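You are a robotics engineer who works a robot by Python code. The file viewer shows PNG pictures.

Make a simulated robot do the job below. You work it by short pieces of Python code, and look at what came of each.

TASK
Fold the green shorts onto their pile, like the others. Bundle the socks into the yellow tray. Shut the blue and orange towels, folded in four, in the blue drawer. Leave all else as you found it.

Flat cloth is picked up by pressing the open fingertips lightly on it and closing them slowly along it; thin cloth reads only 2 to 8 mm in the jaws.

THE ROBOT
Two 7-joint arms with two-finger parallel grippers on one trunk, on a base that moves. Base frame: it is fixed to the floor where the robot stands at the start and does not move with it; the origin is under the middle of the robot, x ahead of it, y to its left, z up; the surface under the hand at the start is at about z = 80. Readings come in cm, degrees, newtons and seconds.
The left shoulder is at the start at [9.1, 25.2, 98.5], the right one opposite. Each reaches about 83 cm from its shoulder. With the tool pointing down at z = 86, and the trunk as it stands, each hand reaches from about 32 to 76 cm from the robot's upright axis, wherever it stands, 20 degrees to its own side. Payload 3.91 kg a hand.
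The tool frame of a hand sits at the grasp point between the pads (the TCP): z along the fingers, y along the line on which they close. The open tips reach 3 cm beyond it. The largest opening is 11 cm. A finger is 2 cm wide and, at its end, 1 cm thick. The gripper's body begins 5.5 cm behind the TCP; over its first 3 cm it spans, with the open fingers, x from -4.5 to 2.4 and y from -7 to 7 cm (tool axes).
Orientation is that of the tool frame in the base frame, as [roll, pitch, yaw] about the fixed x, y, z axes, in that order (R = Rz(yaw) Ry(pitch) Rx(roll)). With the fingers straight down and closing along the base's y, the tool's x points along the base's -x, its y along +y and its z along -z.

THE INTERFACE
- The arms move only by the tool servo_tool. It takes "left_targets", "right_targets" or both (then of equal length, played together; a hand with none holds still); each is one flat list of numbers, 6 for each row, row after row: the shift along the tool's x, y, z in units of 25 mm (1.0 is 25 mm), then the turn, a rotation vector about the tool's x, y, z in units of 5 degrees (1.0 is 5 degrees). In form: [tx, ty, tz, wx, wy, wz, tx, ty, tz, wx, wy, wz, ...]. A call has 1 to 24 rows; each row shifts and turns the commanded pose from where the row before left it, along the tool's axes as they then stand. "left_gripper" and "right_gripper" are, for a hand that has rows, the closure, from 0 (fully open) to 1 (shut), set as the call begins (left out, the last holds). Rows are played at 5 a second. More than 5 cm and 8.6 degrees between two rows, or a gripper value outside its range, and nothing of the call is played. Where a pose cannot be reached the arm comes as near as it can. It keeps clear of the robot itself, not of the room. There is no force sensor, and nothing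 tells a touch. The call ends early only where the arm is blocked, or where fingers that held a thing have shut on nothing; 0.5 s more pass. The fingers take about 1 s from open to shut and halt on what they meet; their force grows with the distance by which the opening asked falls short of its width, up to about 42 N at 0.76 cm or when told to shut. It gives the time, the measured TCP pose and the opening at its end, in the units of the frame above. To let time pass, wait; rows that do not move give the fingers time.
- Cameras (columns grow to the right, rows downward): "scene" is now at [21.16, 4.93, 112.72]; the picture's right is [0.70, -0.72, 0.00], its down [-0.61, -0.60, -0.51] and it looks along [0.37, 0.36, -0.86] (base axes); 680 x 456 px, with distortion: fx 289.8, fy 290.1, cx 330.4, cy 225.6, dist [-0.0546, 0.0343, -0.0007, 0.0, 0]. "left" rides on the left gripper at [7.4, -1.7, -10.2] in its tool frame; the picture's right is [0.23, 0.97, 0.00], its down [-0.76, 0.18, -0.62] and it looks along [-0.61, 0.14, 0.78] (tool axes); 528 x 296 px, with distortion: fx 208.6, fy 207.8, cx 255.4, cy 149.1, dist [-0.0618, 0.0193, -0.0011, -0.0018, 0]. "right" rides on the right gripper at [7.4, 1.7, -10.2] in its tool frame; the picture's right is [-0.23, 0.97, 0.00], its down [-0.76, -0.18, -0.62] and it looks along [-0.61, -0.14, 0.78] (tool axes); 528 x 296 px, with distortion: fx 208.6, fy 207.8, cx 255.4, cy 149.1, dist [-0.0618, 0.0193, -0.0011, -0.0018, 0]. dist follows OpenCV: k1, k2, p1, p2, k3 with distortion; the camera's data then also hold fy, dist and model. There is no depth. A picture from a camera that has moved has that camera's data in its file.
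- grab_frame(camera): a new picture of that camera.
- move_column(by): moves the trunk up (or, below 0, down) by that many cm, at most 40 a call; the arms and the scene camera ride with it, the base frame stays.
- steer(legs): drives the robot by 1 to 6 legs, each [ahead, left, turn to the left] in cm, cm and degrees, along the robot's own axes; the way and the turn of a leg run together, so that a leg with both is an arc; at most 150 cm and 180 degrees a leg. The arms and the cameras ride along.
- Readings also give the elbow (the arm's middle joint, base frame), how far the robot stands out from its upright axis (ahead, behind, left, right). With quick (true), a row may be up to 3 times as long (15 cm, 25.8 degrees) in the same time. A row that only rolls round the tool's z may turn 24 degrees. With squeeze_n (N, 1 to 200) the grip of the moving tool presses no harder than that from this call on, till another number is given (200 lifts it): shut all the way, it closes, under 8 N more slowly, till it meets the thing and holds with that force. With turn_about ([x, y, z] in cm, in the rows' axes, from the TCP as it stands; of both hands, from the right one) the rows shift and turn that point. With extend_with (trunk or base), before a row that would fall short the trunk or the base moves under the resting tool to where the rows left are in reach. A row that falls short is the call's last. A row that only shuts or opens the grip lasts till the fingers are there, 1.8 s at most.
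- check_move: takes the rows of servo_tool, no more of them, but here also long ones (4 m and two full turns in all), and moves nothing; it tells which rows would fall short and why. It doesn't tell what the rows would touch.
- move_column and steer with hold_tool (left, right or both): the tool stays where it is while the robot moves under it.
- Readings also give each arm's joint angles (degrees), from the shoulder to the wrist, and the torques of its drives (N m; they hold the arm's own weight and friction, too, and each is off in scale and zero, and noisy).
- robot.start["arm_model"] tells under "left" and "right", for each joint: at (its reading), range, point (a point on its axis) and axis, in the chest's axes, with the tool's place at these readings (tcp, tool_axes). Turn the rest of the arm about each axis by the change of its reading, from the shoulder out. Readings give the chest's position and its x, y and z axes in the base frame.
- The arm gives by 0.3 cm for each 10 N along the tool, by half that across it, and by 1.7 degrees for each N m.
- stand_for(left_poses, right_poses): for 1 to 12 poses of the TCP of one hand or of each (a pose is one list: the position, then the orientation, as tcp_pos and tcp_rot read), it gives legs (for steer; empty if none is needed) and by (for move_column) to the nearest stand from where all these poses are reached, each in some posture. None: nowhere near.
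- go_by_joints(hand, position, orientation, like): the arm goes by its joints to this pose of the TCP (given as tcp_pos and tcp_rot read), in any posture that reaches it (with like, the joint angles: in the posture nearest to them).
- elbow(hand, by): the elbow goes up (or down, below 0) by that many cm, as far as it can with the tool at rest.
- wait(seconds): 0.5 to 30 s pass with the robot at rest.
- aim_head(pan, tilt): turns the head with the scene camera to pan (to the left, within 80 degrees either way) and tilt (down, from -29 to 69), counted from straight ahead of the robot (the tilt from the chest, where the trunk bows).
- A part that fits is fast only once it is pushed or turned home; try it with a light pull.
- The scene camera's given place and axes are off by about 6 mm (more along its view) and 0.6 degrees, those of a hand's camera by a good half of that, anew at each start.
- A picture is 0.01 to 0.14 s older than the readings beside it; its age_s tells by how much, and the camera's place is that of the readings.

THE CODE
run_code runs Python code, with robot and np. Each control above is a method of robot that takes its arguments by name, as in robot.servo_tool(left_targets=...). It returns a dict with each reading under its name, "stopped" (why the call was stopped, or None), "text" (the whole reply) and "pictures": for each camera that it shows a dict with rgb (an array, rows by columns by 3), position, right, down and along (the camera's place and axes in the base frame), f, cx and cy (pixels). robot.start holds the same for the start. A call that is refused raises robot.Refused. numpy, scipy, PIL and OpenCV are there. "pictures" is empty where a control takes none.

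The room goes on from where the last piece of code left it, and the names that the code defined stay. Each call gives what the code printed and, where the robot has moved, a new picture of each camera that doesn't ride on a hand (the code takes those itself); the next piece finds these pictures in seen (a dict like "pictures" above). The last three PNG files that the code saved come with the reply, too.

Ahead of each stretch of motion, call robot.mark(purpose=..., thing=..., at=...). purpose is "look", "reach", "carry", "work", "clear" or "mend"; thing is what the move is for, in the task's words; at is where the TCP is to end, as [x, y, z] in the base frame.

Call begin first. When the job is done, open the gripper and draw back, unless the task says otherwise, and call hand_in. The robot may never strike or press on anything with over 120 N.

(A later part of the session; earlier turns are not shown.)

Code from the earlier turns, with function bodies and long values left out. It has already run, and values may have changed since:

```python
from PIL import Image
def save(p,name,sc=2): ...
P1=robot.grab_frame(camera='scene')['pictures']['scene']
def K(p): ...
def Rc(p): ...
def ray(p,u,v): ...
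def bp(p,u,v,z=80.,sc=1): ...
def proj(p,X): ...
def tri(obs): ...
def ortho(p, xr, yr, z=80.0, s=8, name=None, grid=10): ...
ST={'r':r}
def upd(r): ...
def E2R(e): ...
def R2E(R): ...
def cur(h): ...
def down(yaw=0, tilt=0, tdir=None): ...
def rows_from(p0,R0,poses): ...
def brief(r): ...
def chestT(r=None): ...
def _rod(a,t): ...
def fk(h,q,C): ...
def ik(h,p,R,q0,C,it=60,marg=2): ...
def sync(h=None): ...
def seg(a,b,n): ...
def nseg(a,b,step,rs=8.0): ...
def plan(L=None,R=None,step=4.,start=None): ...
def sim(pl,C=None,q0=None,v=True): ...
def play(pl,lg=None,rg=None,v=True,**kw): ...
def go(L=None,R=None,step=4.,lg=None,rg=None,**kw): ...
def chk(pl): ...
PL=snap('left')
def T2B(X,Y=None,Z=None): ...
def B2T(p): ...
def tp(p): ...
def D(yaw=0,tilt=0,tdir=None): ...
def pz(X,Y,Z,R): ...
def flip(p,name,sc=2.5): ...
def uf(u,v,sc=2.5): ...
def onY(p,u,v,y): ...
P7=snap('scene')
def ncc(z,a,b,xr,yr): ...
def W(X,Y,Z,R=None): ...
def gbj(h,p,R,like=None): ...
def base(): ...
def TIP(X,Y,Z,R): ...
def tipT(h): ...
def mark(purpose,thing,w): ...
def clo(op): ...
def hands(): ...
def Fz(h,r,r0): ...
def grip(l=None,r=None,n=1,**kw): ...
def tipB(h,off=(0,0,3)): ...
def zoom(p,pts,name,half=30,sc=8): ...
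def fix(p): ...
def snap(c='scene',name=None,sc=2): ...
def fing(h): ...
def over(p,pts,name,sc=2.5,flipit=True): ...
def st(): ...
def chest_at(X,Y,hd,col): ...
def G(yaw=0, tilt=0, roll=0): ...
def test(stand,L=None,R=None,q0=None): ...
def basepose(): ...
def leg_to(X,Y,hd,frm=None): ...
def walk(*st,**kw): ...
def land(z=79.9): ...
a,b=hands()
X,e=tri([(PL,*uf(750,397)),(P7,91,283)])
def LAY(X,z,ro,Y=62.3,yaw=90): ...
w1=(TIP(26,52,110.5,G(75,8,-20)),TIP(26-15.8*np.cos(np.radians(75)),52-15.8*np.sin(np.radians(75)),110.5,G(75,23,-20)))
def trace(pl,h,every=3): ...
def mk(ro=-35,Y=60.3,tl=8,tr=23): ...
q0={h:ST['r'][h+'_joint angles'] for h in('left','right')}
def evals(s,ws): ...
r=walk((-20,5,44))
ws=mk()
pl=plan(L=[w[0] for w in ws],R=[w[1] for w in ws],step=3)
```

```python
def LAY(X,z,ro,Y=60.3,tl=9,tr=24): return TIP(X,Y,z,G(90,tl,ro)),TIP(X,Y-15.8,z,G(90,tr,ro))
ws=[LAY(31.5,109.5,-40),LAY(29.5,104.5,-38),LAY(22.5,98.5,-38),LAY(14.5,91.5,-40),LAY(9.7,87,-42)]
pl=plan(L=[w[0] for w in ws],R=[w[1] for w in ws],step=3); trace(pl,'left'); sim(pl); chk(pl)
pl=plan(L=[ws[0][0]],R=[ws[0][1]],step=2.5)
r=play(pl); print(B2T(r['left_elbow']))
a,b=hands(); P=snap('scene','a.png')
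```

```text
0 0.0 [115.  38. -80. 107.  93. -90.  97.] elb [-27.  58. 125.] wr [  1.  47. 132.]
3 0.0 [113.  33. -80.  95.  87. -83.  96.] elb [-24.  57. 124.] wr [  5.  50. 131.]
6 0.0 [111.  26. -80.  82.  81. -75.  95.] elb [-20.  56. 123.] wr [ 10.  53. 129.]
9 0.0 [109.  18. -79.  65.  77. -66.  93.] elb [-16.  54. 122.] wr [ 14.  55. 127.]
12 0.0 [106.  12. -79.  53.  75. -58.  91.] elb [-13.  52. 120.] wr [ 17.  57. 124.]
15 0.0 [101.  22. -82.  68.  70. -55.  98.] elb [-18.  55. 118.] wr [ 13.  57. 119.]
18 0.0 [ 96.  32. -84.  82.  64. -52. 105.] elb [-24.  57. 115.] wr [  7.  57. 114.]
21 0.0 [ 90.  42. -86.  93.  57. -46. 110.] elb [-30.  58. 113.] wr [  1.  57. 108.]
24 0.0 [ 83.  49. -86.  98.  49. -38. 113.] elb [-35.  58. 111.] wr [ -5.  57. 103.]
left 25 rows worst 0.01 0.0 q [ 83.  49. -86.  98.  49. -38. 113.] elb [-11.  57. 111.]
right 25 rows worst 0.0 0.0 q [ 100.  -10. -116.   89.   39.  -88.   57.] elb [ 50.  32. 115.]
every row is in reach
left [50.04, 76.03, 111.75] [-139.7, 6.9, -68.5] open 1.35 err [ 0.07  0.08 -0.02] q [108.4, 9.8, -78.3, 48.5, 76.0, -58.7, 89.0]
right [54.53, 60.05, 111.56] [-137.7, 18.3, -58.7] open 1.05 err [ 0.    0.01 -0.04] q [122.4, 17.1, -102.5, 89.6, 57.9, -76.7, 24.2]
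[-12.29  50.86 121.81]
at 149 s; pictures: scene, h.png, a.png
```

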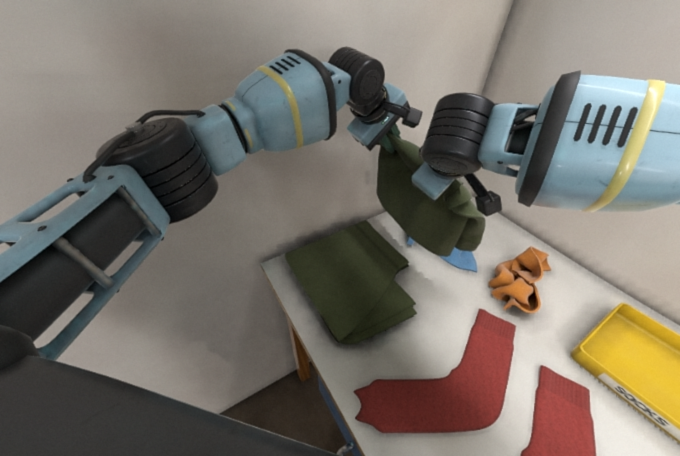

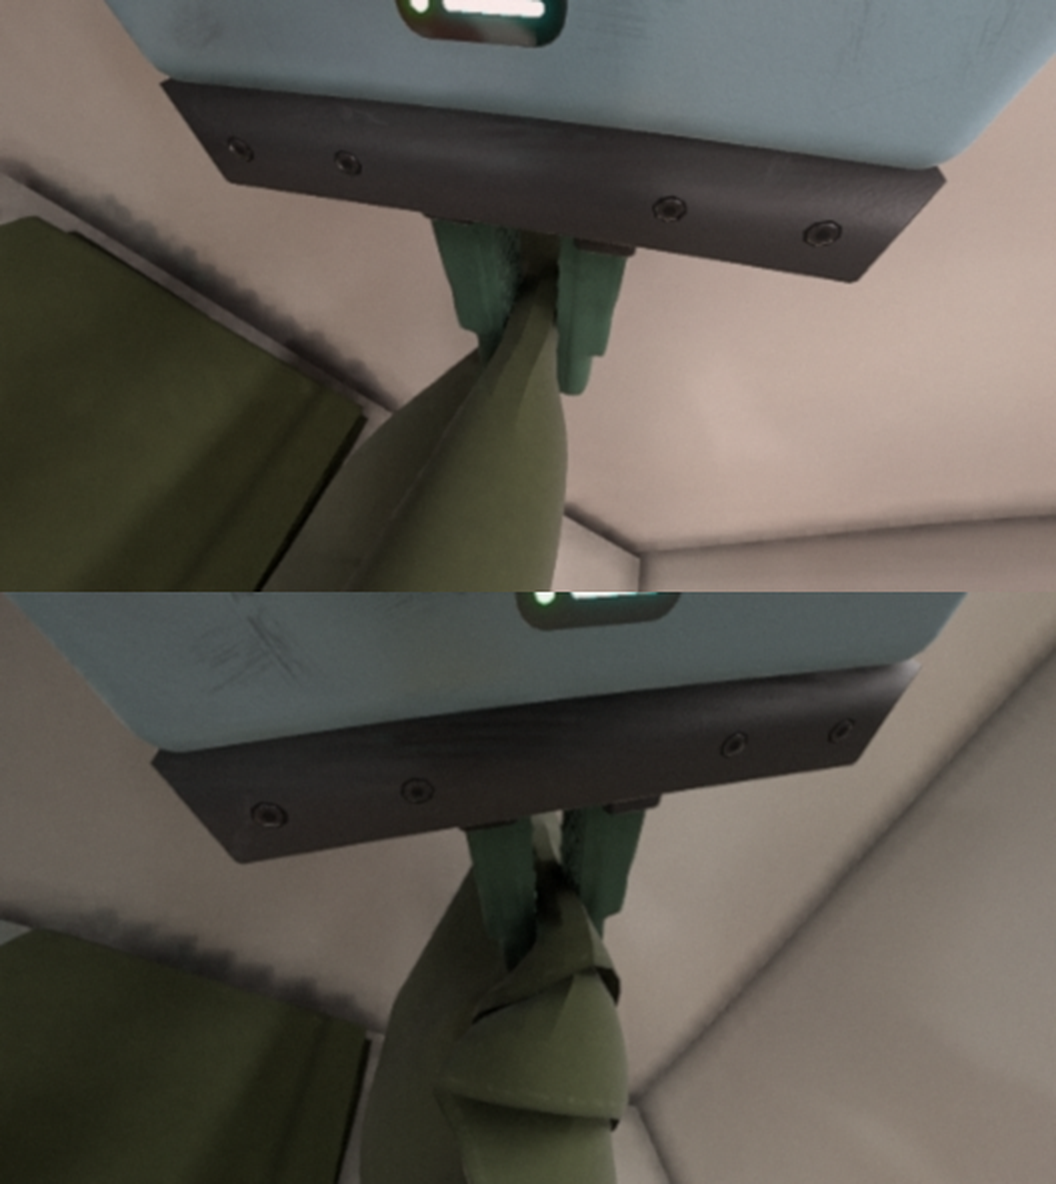

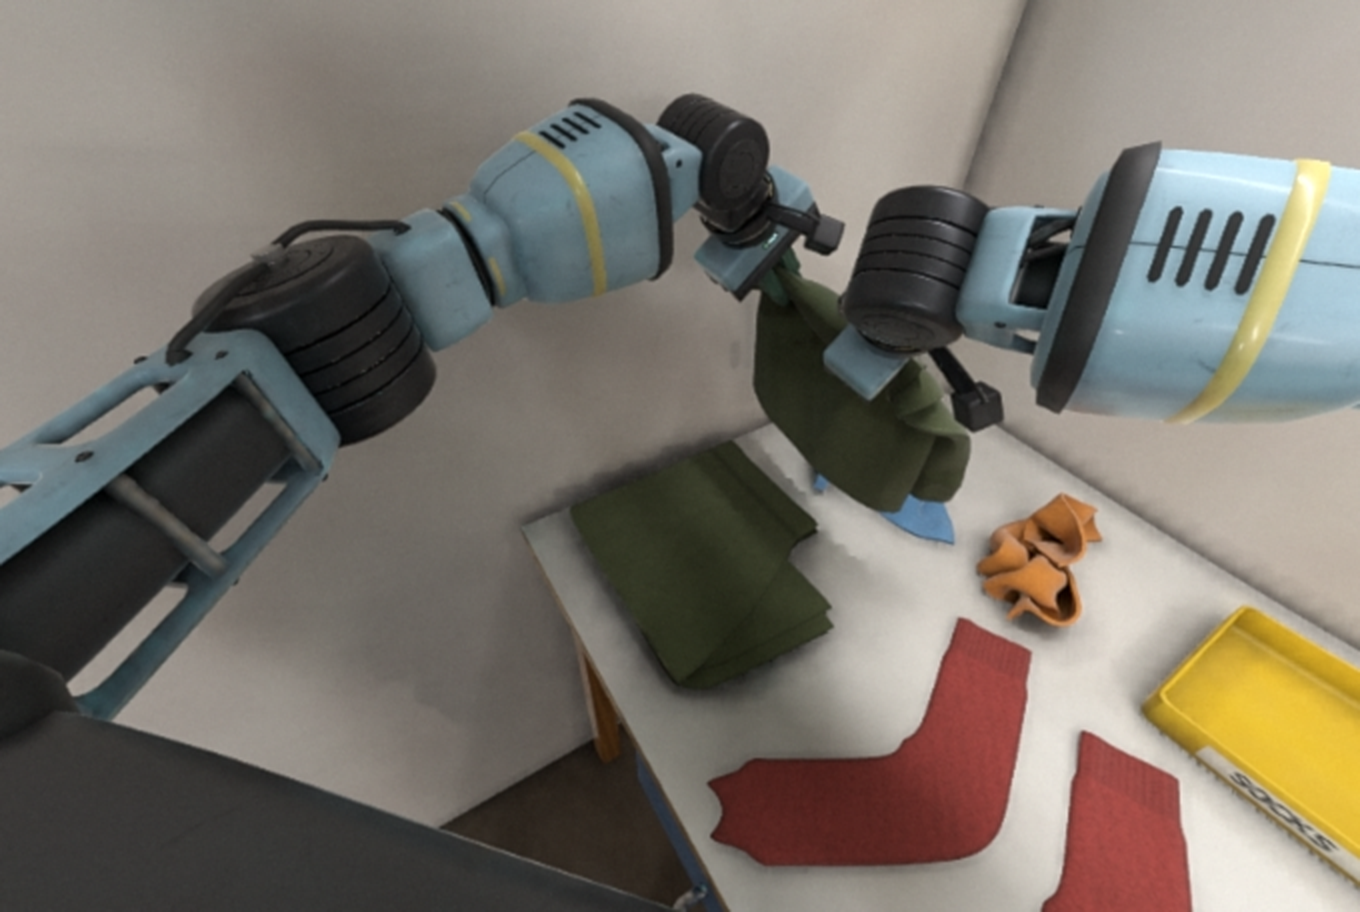

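```python
def onX(p,u,v,X):
    q=tp(p); d=ray(q,u,v);o=np.array(q['position']); return o+d*(X-o[0])/d[0]
for X in(30,32): print(onX(P,755/2,390/2,X),onX(P,885/2,510/2,X),onX(P,945/2,502/2,X+2))
ws=[LAY(30.5,104.5,-39),LAY(27,100.5,-38),LAY(21.5,96.5,-38)]
pl=plan(L=[w[0] for w in ws],R=[w[1] for w in ws],step=2)
r=play(pl); print(B2T(r['left_elbow']))
a,b=hands(); P=snap('scene','a.png')
```

```text
[30.   60.82 96.32] [30.   39.01 95.02] [32.   34.74 99.08]
[32.   62.99 94.18] [32.   40.1  92.81] [34.   35.56 97.17]
left [40.5, 73.24, 98.82] [-141.3, 6.8, -69.0] open 1.35 err [ 0.09 -0.06 -0.01] q [96.6, 30.2, -84.0, 79.4, 65.0, -51.6, 103.5]
right [45.03, 57.41, 98.62] [-139.1, 18.7, -59.1] open 1.05 err [ 0.07  0.03 -0.04] q [111.9, 7.6, -108.9, 95.2, 47.0, -80.1, 44.0]
[-22.77  56.55 114.99]
at 154 s; pictures: scene, h.png, a.png
```

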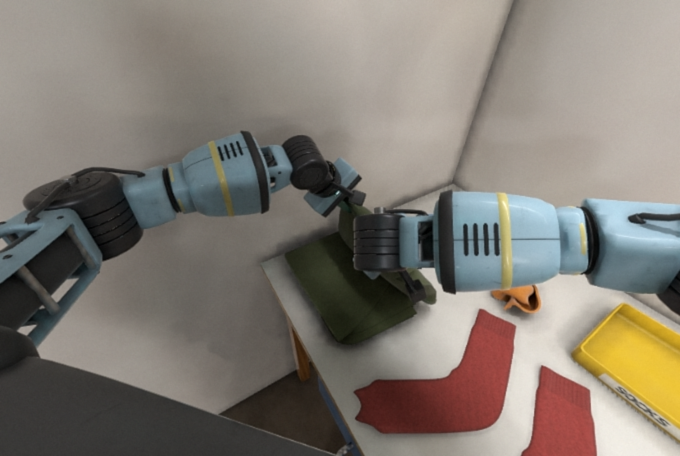

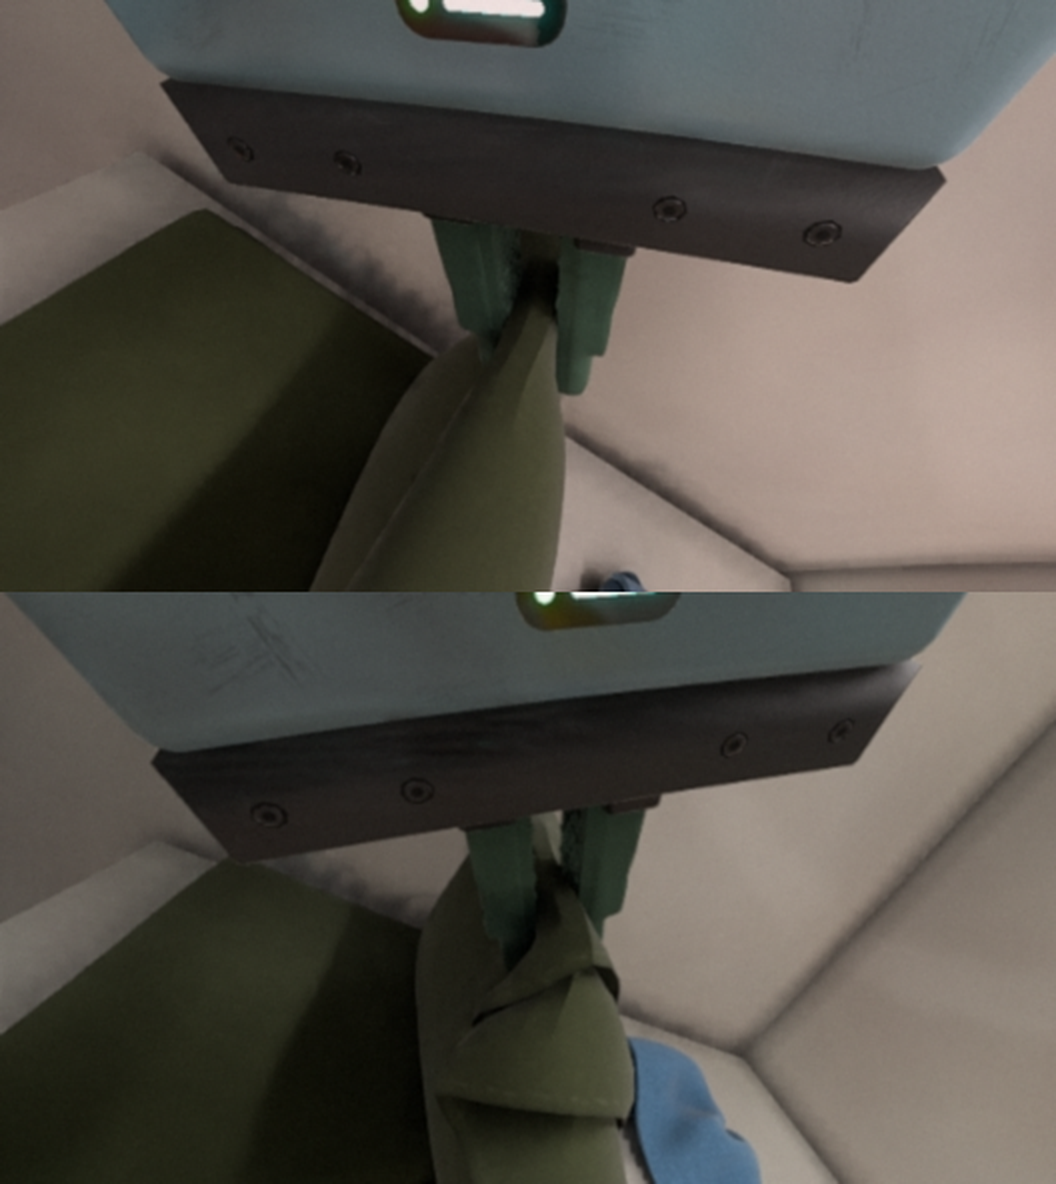

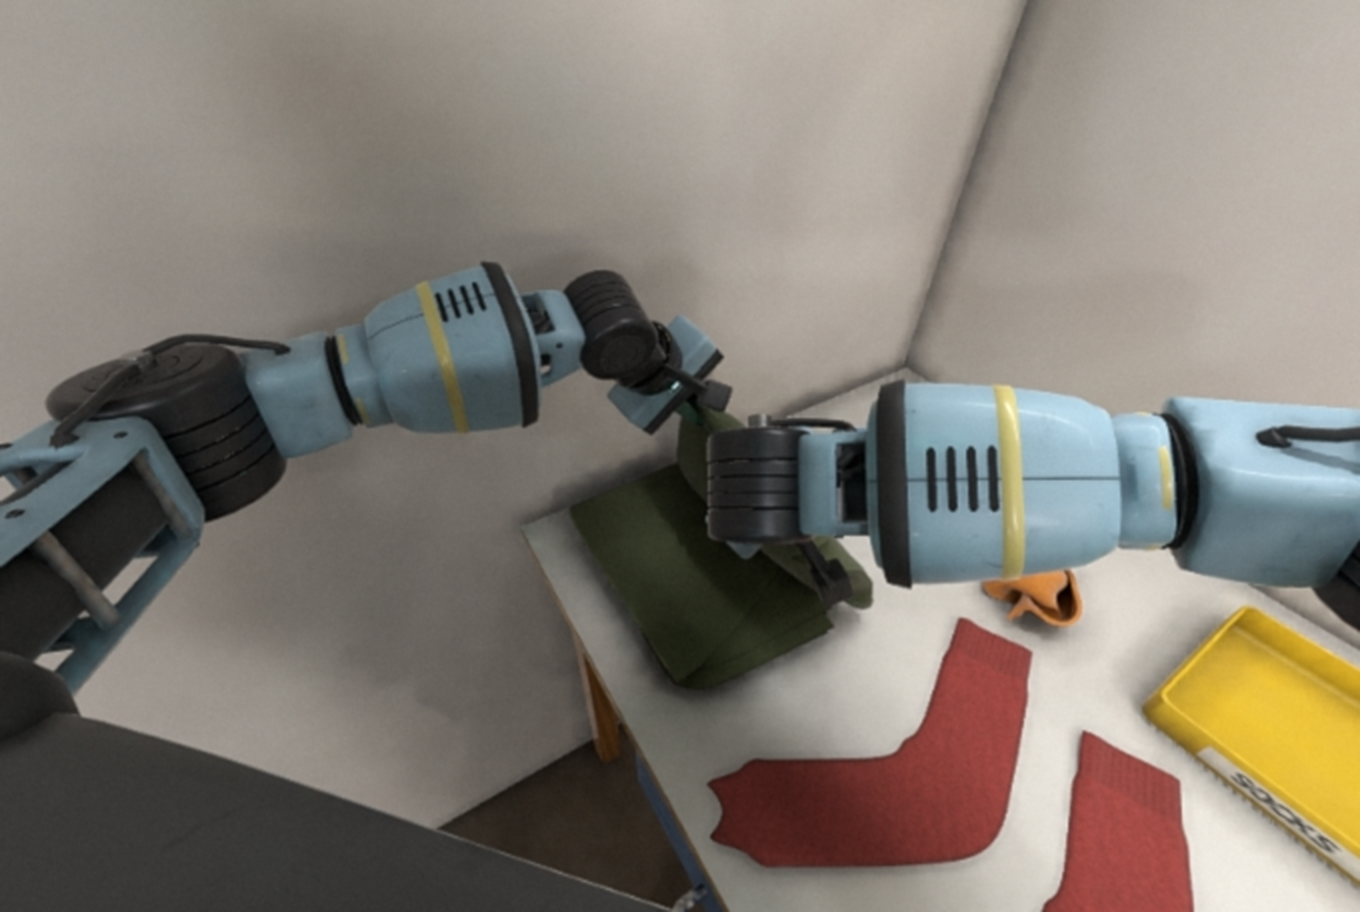

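```python
ws=[LAY(15.5,91.5,-41),LAY(10,87,-45)]
pl=plan(L=[w[0] for w in ws],R=[w[1] for w in ws],step=2); trace(pl,'left'); chk(pl)
r=play(pl); print(B2T(r['left_elbow']))
a,b=hands(); P=snap('scene','a.png'); ortho(tp(P),(-5,55),(15,80),z=84,s=14,name='b.png',grid=5);
```

```text
0 0.0 [ 95.  33. -84.  83.  63. -50. 105.] elb [-24.  57. 114.] wr [  6.  57. 112.]
3 0.0 [ 90.  41. -85.  92.  56. -45. 110.] elb [-29.  58. 112.] wr [  1.  57. 108.]
6 0.0 [ 84.  48. -85.  97.  49. -38. 113.] elb [-34.  58. 111.] wr [ -4.  57. 104.]
7 0.0 [ 81.  50. -85.  99.  46. -35. 115.] elb [-35.  57. 110.] wr [ -5.  57. 102.]
every row is in reach
left [29.18, 70.08, 89.05] [-134.6, 6.4, -68.0] open 1.35 err [ 0.11 -0.07 -0.05] q [80.3, 49.3, -84.3, 98.5, 45.6, -35.8, 114.7]
right [33.68, 54.3, 88.91] [-132.5, 16.6, -57.0] open 1.05 err [ 0.04  0.06 -0.03] q [99.4, -10.9, -116.8, 87.5, 37.6, -90.3, 56.4]
[-35.2   57.32 110.  ]
at 157 s; pictures: scene, h.png, a.png, b.png
```

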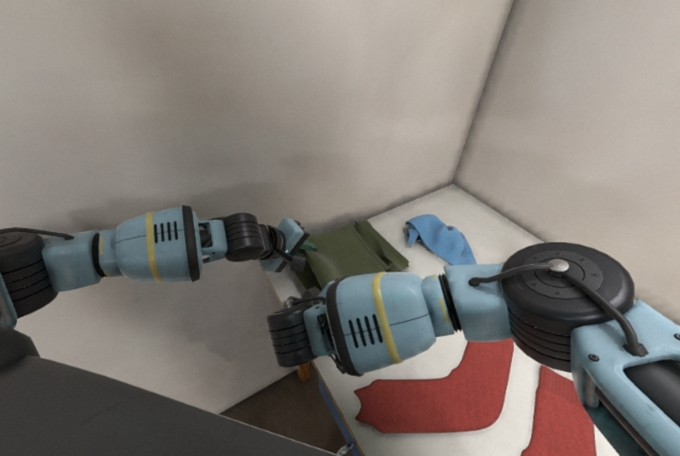

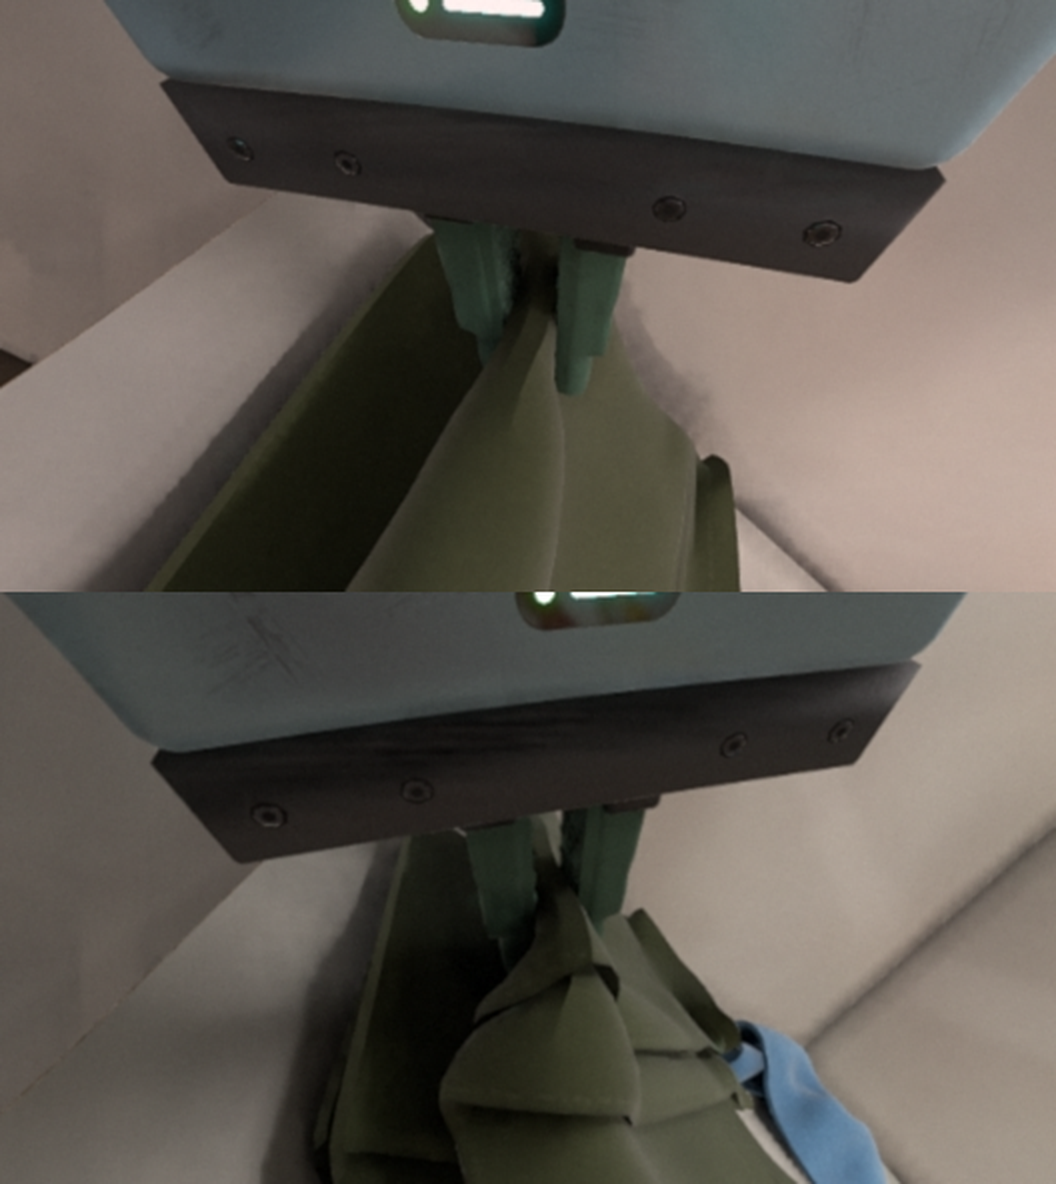

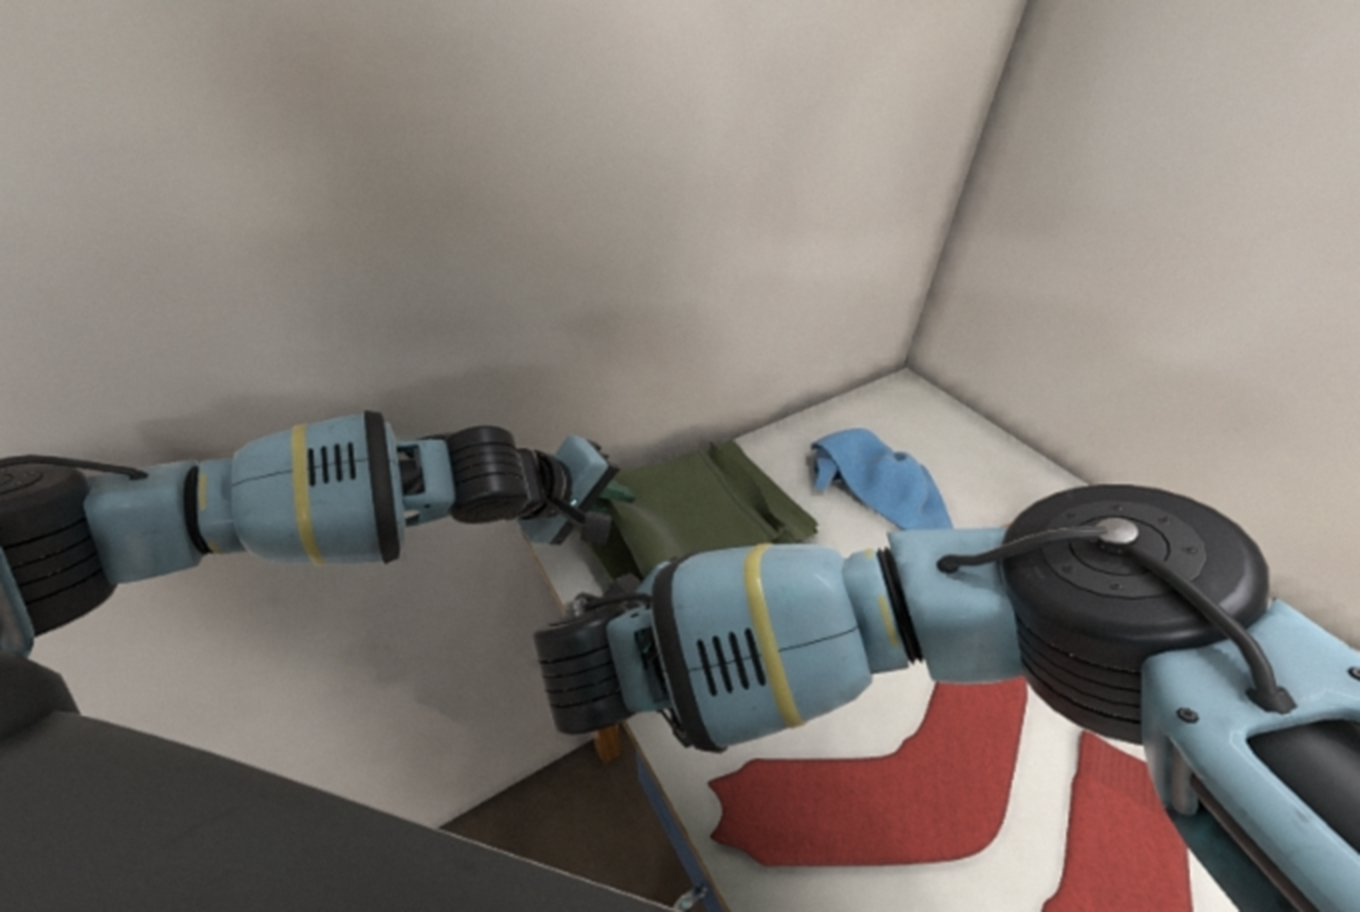

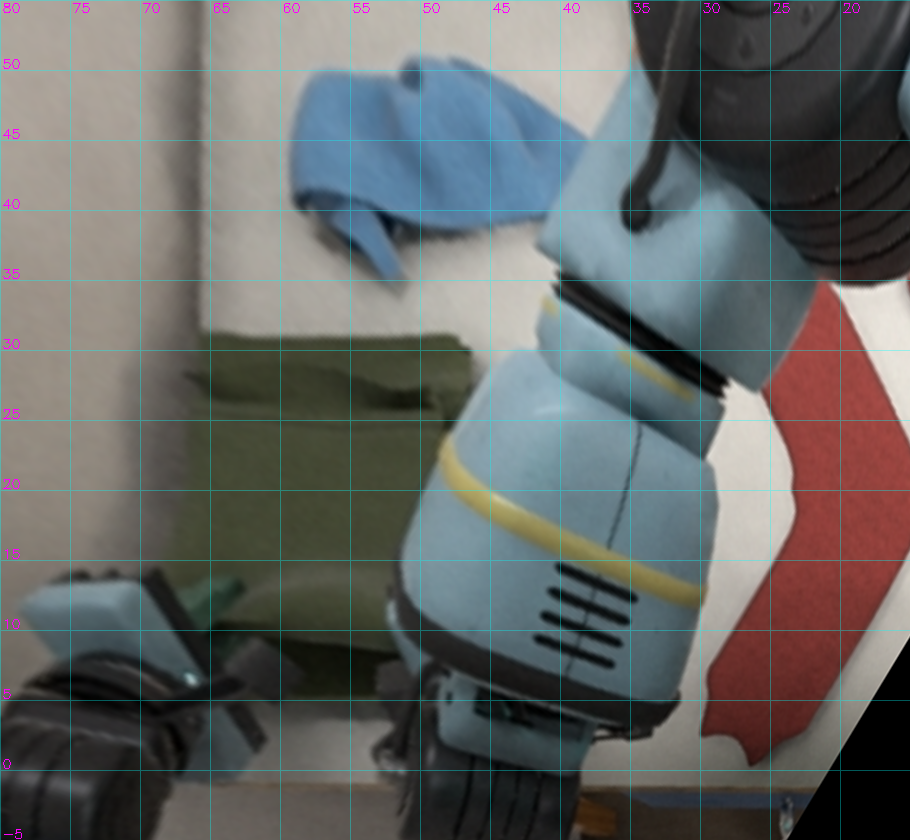

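```python
mark('clear','the green shorts',LAY(2,95,-30)[0])
w=LAY(9.7,86.3,-46); r=go(L=[w[0]],R=[w[1]],v=False)
r=grip(clo(4),clo(4))
ws=[LAY(3,88,-42)]
pl=plan(L=[ws[0][0],TIP(2,52,97,G(70,5,-15))],R=[ws[0][1],TIP(8,22,95,G(50,5,0))],step=[2,4]); trace(pl,'left'); sim(pl); chk(pl)
```

```text
t 158.6 open 3.97 3.97 None
0 0.0 [ 79.  53. -84. 101.  45. -35. 115.] elb [-37.  57. 110.] wr [ -7.  57. 102.]
3 0.0 [ 80.  61. -85. 109.  48. -37. 113.] elb [-41.  57. 112.] wr [-12.  57. 104.]
6 0.0 [ 89.  59. -87. 112.  62. -50. 102.] elb [-40.  58. 115.] wr [ -9.  56. 109.]
9 0.0 [ 96.  56. -87. 114.  72. -62.  95.] elb [-37.  59. 117.] wr [ -7.  54. 114.]
12 0.0 [102.  51. -87. 113.  81. -75.  90.] elb [-34.  59. 119.] wr [ -4.  52. 118.]
left 13 rows worst 0.0 0.0 q [102.  51. -87. 113.  81. -75.  90.] elb [-11.  58. 119.]
right 13 rows worst 0.0 0.0 q [  88.   26.  -79.  131.   72. -103.   95.] elb [ 66.  20. 111.]
every row is in reach
at 159 s; pictures: scene
```

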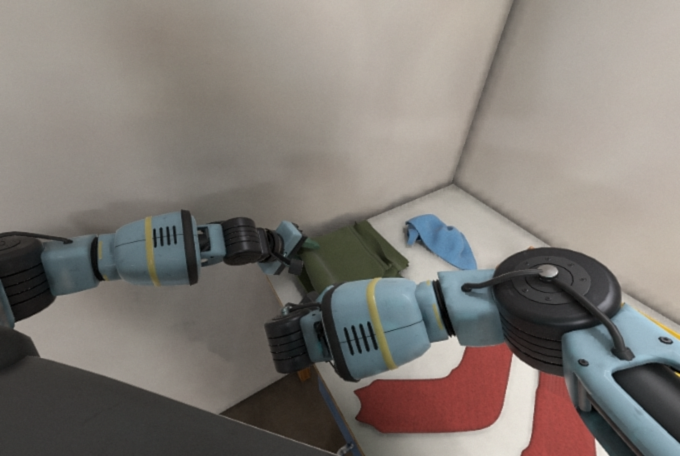

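```python
pl=plan(L=[ws[0][0],TIP(3,49,97,G(25,8,0))],R=[ws[0][1],TIP(26,2,95,G(35,5,0))],step=[2,4.5]); sim(pl); chk(pl)
r=play(pl); print(B2T(r['left_elbow']))
a=snap('left'); flip(a,'h.png'); P=snap('scene','a.png'); ortho(tp(P),(-5,55),(15,80),z=85,s=14,name='b.png',grid=5);
```

```text
left 15 rows worst 0.0 0.0 q [109.  41. -95. 112.  83. -81.  52.] elb [ -6.  59. 121.]
right 15 rows worst 0.5 1.3 q [ 99.  84. -90. 142.  78. -83.  68.] elb [ 72. -11. 120.]
every row is in reach
left [27.04, 58.13, 99.98] [-180.0, 8.0, -139.6] open 3.97 err [ 0.12 -0.    0.01] q [108.7, 41.0, -94.5, 111.3, 82.5, -81.0, 52.1]
right [61.88, 19.06, 98.01] [179.7, 5.1, -129.2] open 3.94 err [0.09 0.   0.02] q [103.0, 84.0, -94.1, 141.6, 77.9, -82.4, 67.1]
[-28.4   58.66 121.01]
at 162 s; pictures: scene, h.png, a.png, b.png
```

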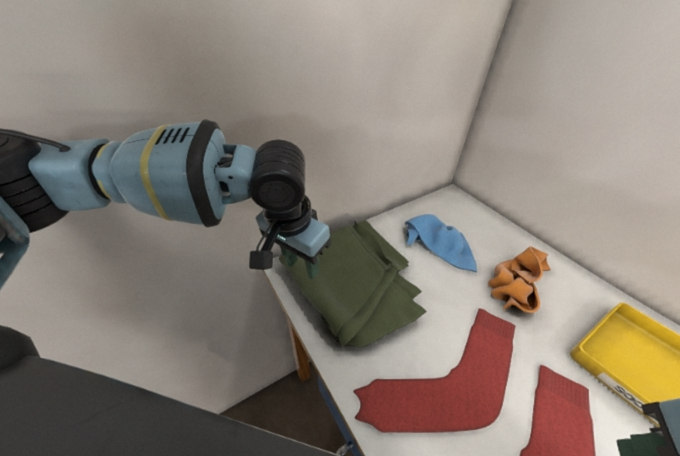

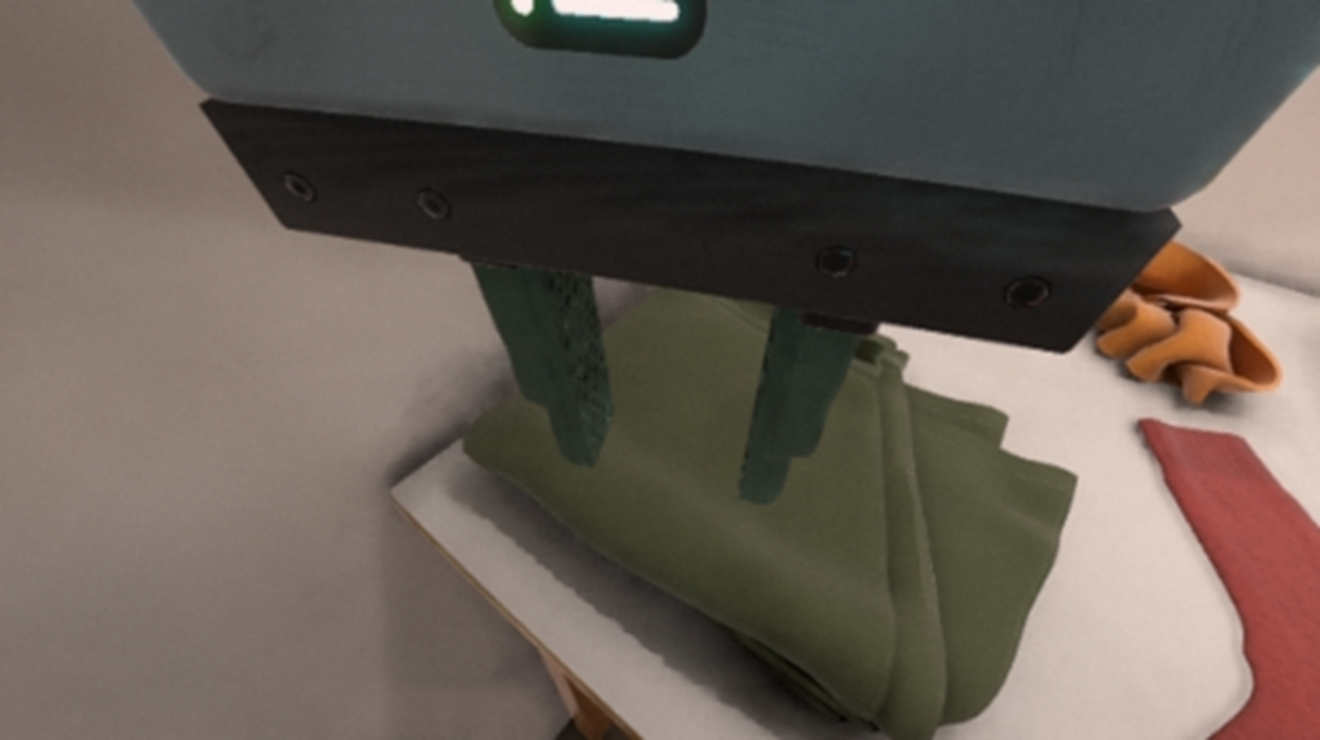

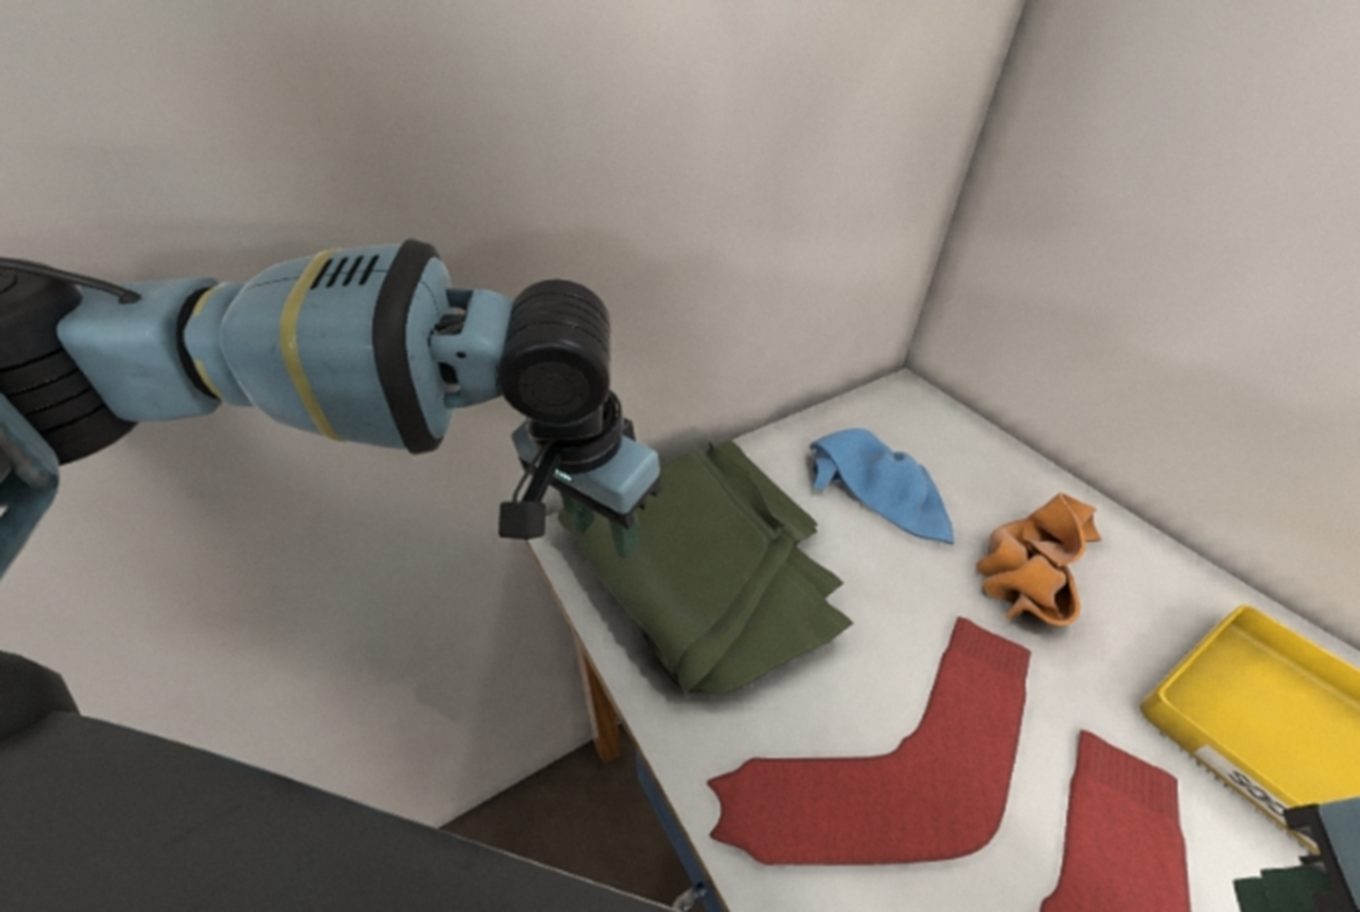

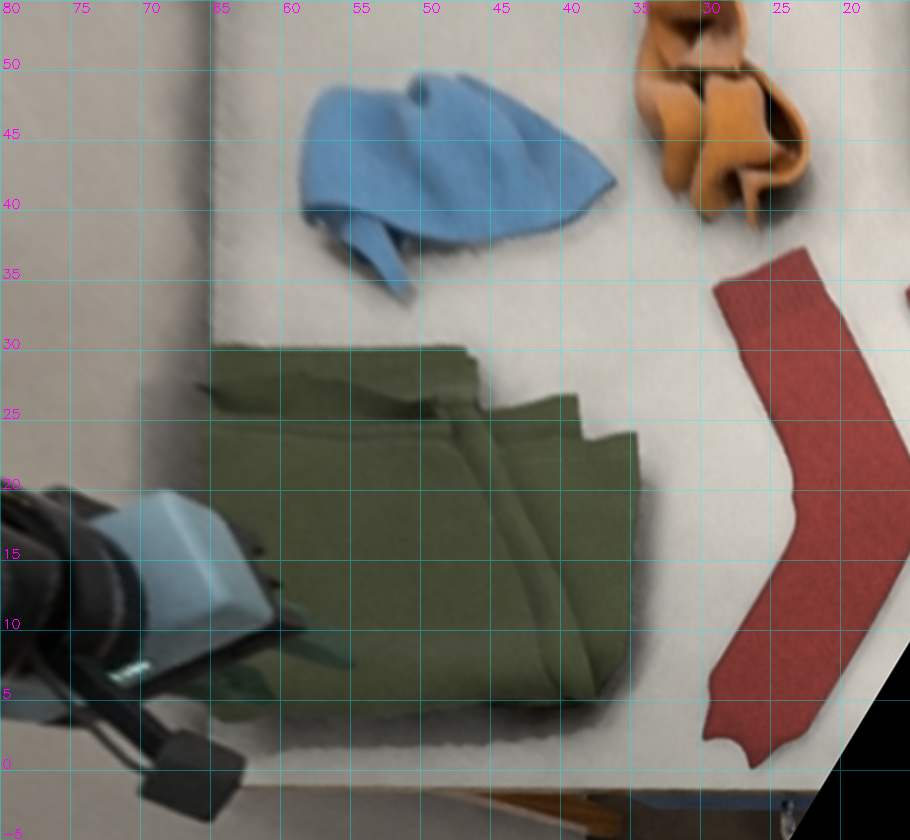

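```python
ortho(tp(fix(P7)),(-5,75),(-15,45),z=80,s=12,name='a.png',grid=5)
RLs=G(-23,10); RRs=G(22,0)
pl=plan(L=[TIP(6,12,90,RLs),TIP(6,10,80,RLs),TIP(6,25,84,RLs)],R=[TIP(39.5,10.4,88,RRs),TIP(39.5,10.4,80,RRs),TIP(39.5,25.4,84,RRs)]); trace(pl,'left');sim(pl); chk(pl)
```

```text
0 0.0 [108.  38. -95. 115.  81. -80.  54.] elb [-27.  58. 121.] wr [  0.  44. 118.]
3 0.0 [106.  26. -97. 122.  76. -80.  59.] elb [-20.  56. 119.] wr [  1.  34. 116.]
6 0.0 [103.  10. -99. 121.  72. -79.  60.] elb [-13.  51. 117.] wr [  2.  24. 114.]
9 0.0 [  99.   -7. -102.  114.   69.  -79.   57.] elb [ -6.  43. 115.] wr [  2.  13. 112.]
12 0.0 [  90.  -11. -113.  104.   59.  -71.   58.] elb [ -6.  40. 110.] wr [  2.  11. 102.]
15 0.0 [  98.    6. -111.  113.   64.  -67.   47.] elb [-11.  49. 114.] wr [  2.  23. 105.]
16 0.0 [ 100.   11. -111.  114.   66.  -66.   42.] elb [-13.  51. 115.] wr [  2.  26. 106.]
left 17 rows worst 0.0 0.0 q [ 100.   11. -111.  114.   66.  -66.   42.] elb [ 11.  56. 115.]
right 17 rows worst 0.0 0.0 q [ 96.  36. -96.  73.  84. -75.  60.] elb [ 70.  16. 114.]
every row is in reach
at 162 s; pictures: scene, a.png
```

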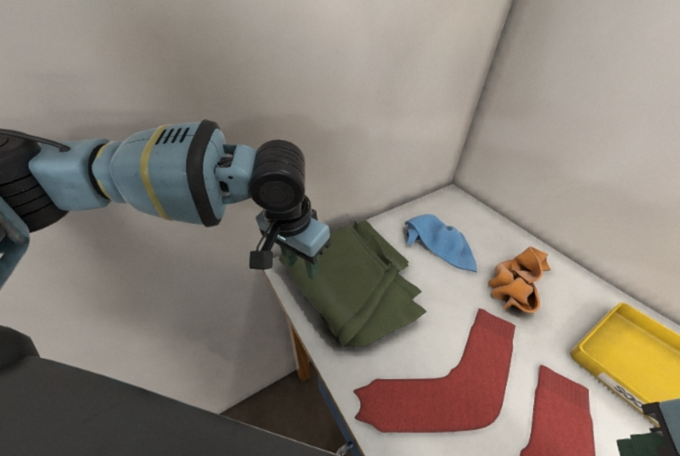

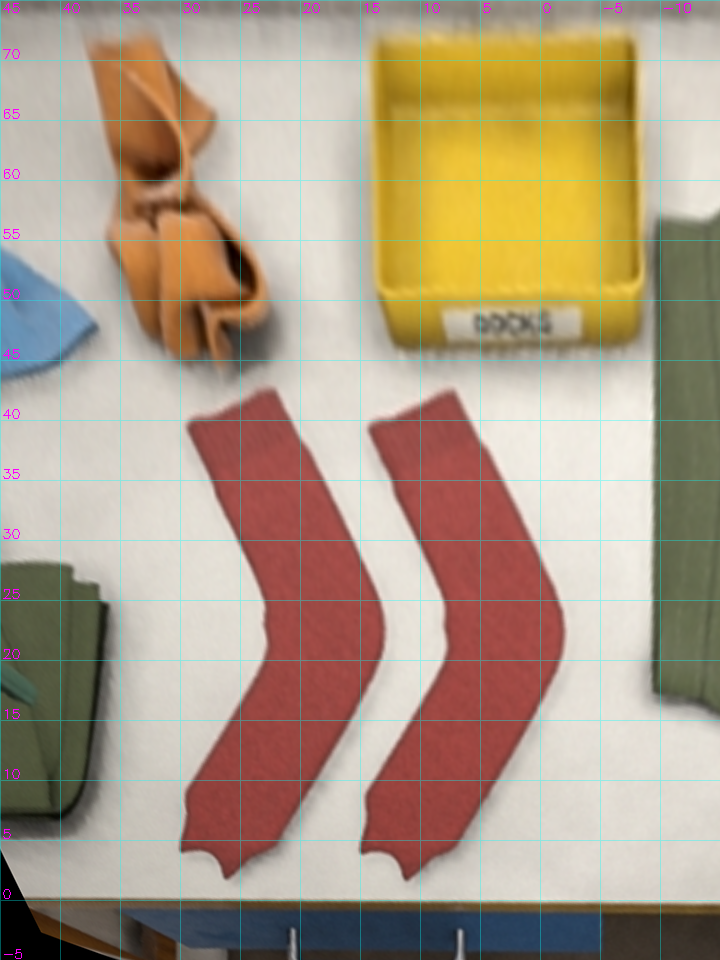

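```python
RLs=G(-25,5); RRs=G(23,0)
mark('reach','the socks',TIP(37.5,9.3,80,RRs))
pl=plan(L=[TIP(7,16,90,RLs),TIP(7.5,10,82.5,RLs)],R=[TIP(36,8,88,RRs),TIP(37.5,9.3,82.5,RRs)]); sim(pl); chk(pl)
r=play(pl,lg=clo(4.5),rg=clo(4.5))
a,b=land()
```

```text
left 12 rows worst 0.0 0.0 q [  92.  -14. -109.  100.   68.  -75.   50.] elb [ 22.  46. 111.]
right 12 rows worst 0.0 0.0 q [ 93.  63. -99. 102.  78. -70.  63.] elb [ 74.   1. 116.]
every row is in reach
left [41.83, 22.1, 85.52] [180.0, 5.1, 170.8] open 4.46 err [0.1  0.03 0.03] q [92.5, -14.2, -108.6, 99.6, 68.2, -75.3, 50.3]
right [71.26, 29.41, 85.55] [-179.9, 0.2, -141.5] open 4.46 err [0.17 0.04 0.05] q [92.4, 62.9, -98.0, 101.9, 77.6, -70.0, 62.6]
at 166 s; pictures: scene, h.png
```

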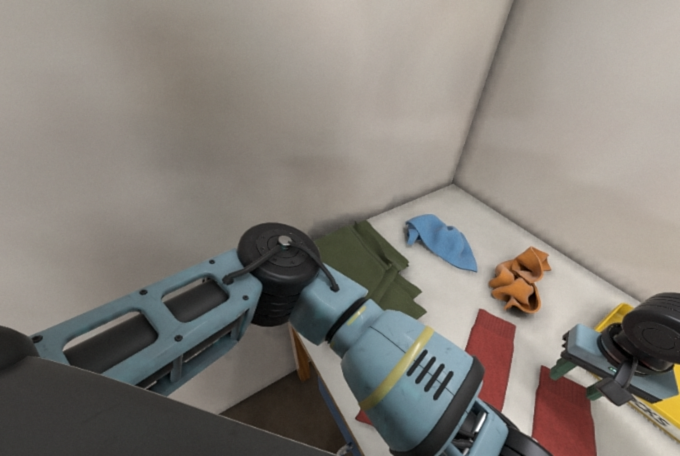

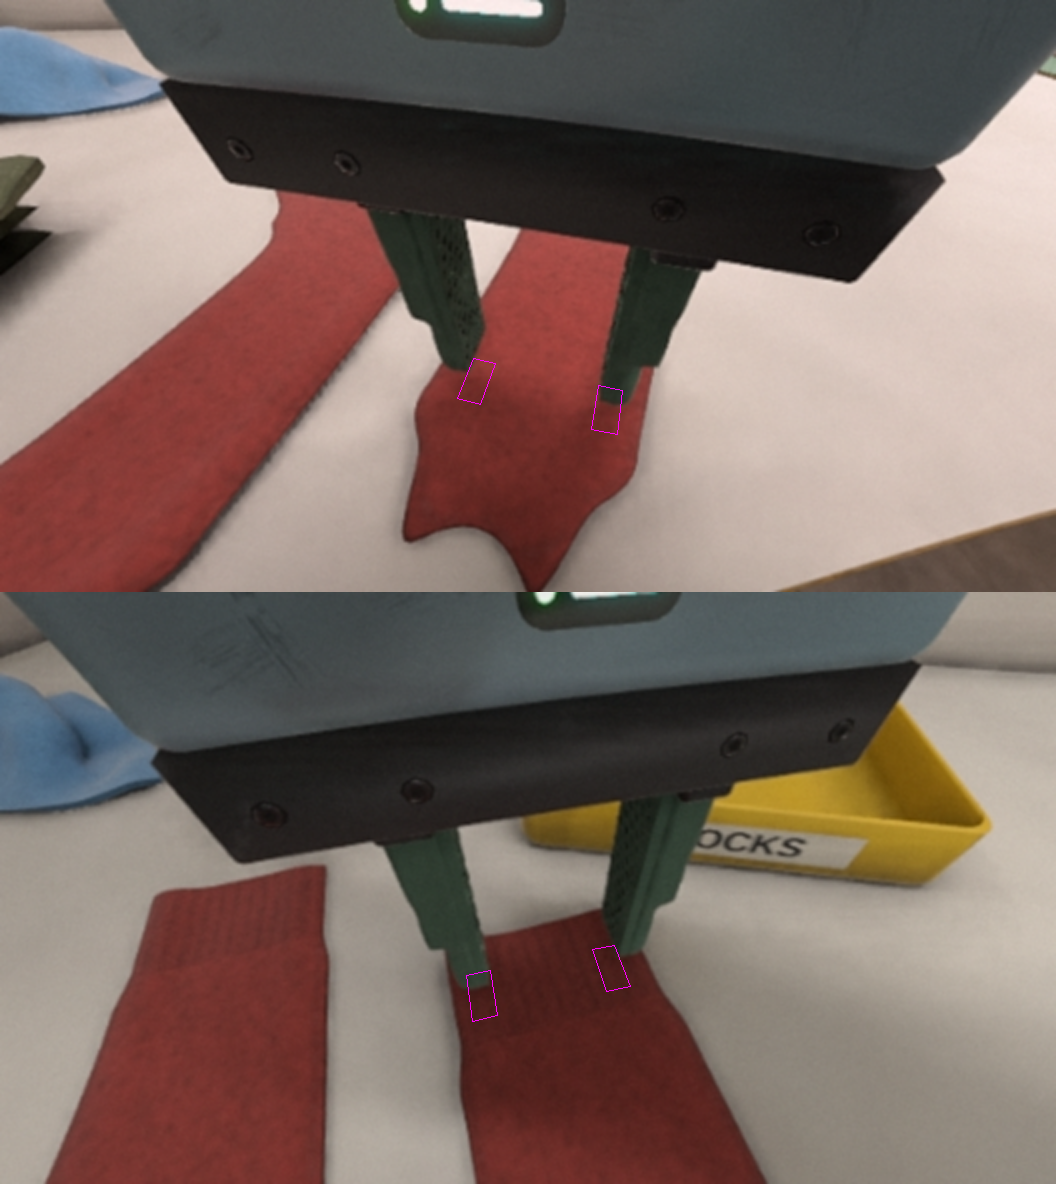

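```python
r0=ST['r']
r=go(L=[TIP(7.2,10.1,79.7,RLs)],R=[TIP(37.3,9.2,79.7,RRs)],step=1.2,v=False); st()
r=grip(1,1,squeeze_n=20); st()
a,b=hands(); Image.open('h.png').save('a.png')
if min(r['left_opening'],r['right_opening'])>0.15:
    mark('carry','the socks',TIP(37.3,24.2,82,RRs))
    r=go(L=[TIP(7.3,11,85.5,RLs),TIP(7.3,19,86.5,RLs),TIP(7.2,24.6,83.5,RLs)],R=[TIP(37.2,10.1,85.5,RRs),TIP(37.2,18.1,86.5,RRs),TIP(37.3,23.7,83.5,RRs)],step=2.2)
    a,b=hands()
```

```text
[('l', array([ 7.36, 10.07, 79.94]), np.float64(0.24), array([-0.1,  2.5,  5.1])), ('r', array([37.48,  9.2 , 80.06]), np.float64(0.36), array([ 1.7, -2.4, 10.2]))]
t 169.9 open 0.35 0.38 None
[('l', array([ 7.29, 10.  , 79.93]), np.float64(0.23), array([-0.7,  2.3,  5.9])), ('r', array([37.46,  9.24, 80.07]), np.float64(0.37), array([ 1.8, -1.7,  9. ]))]
left [37.67, 36.04, 86.5] [179.9, 5.0, 170.5] open 0.35 err [ 0.13 -0.01  0.01] q [98.2, 7.2, -108.0, 107.4, 71.1, -71.0, 35.9]
right [67.16, 43.21, 86.56] [179.9, 0.4, -141.6] open 0.38 err [0.11 0.02 0.06] q [95.5, 39.6, -96.8, 81.5, 81.9, -73.6, 64.6]
at 173 s; pictures: scene, a.png, h.png
```

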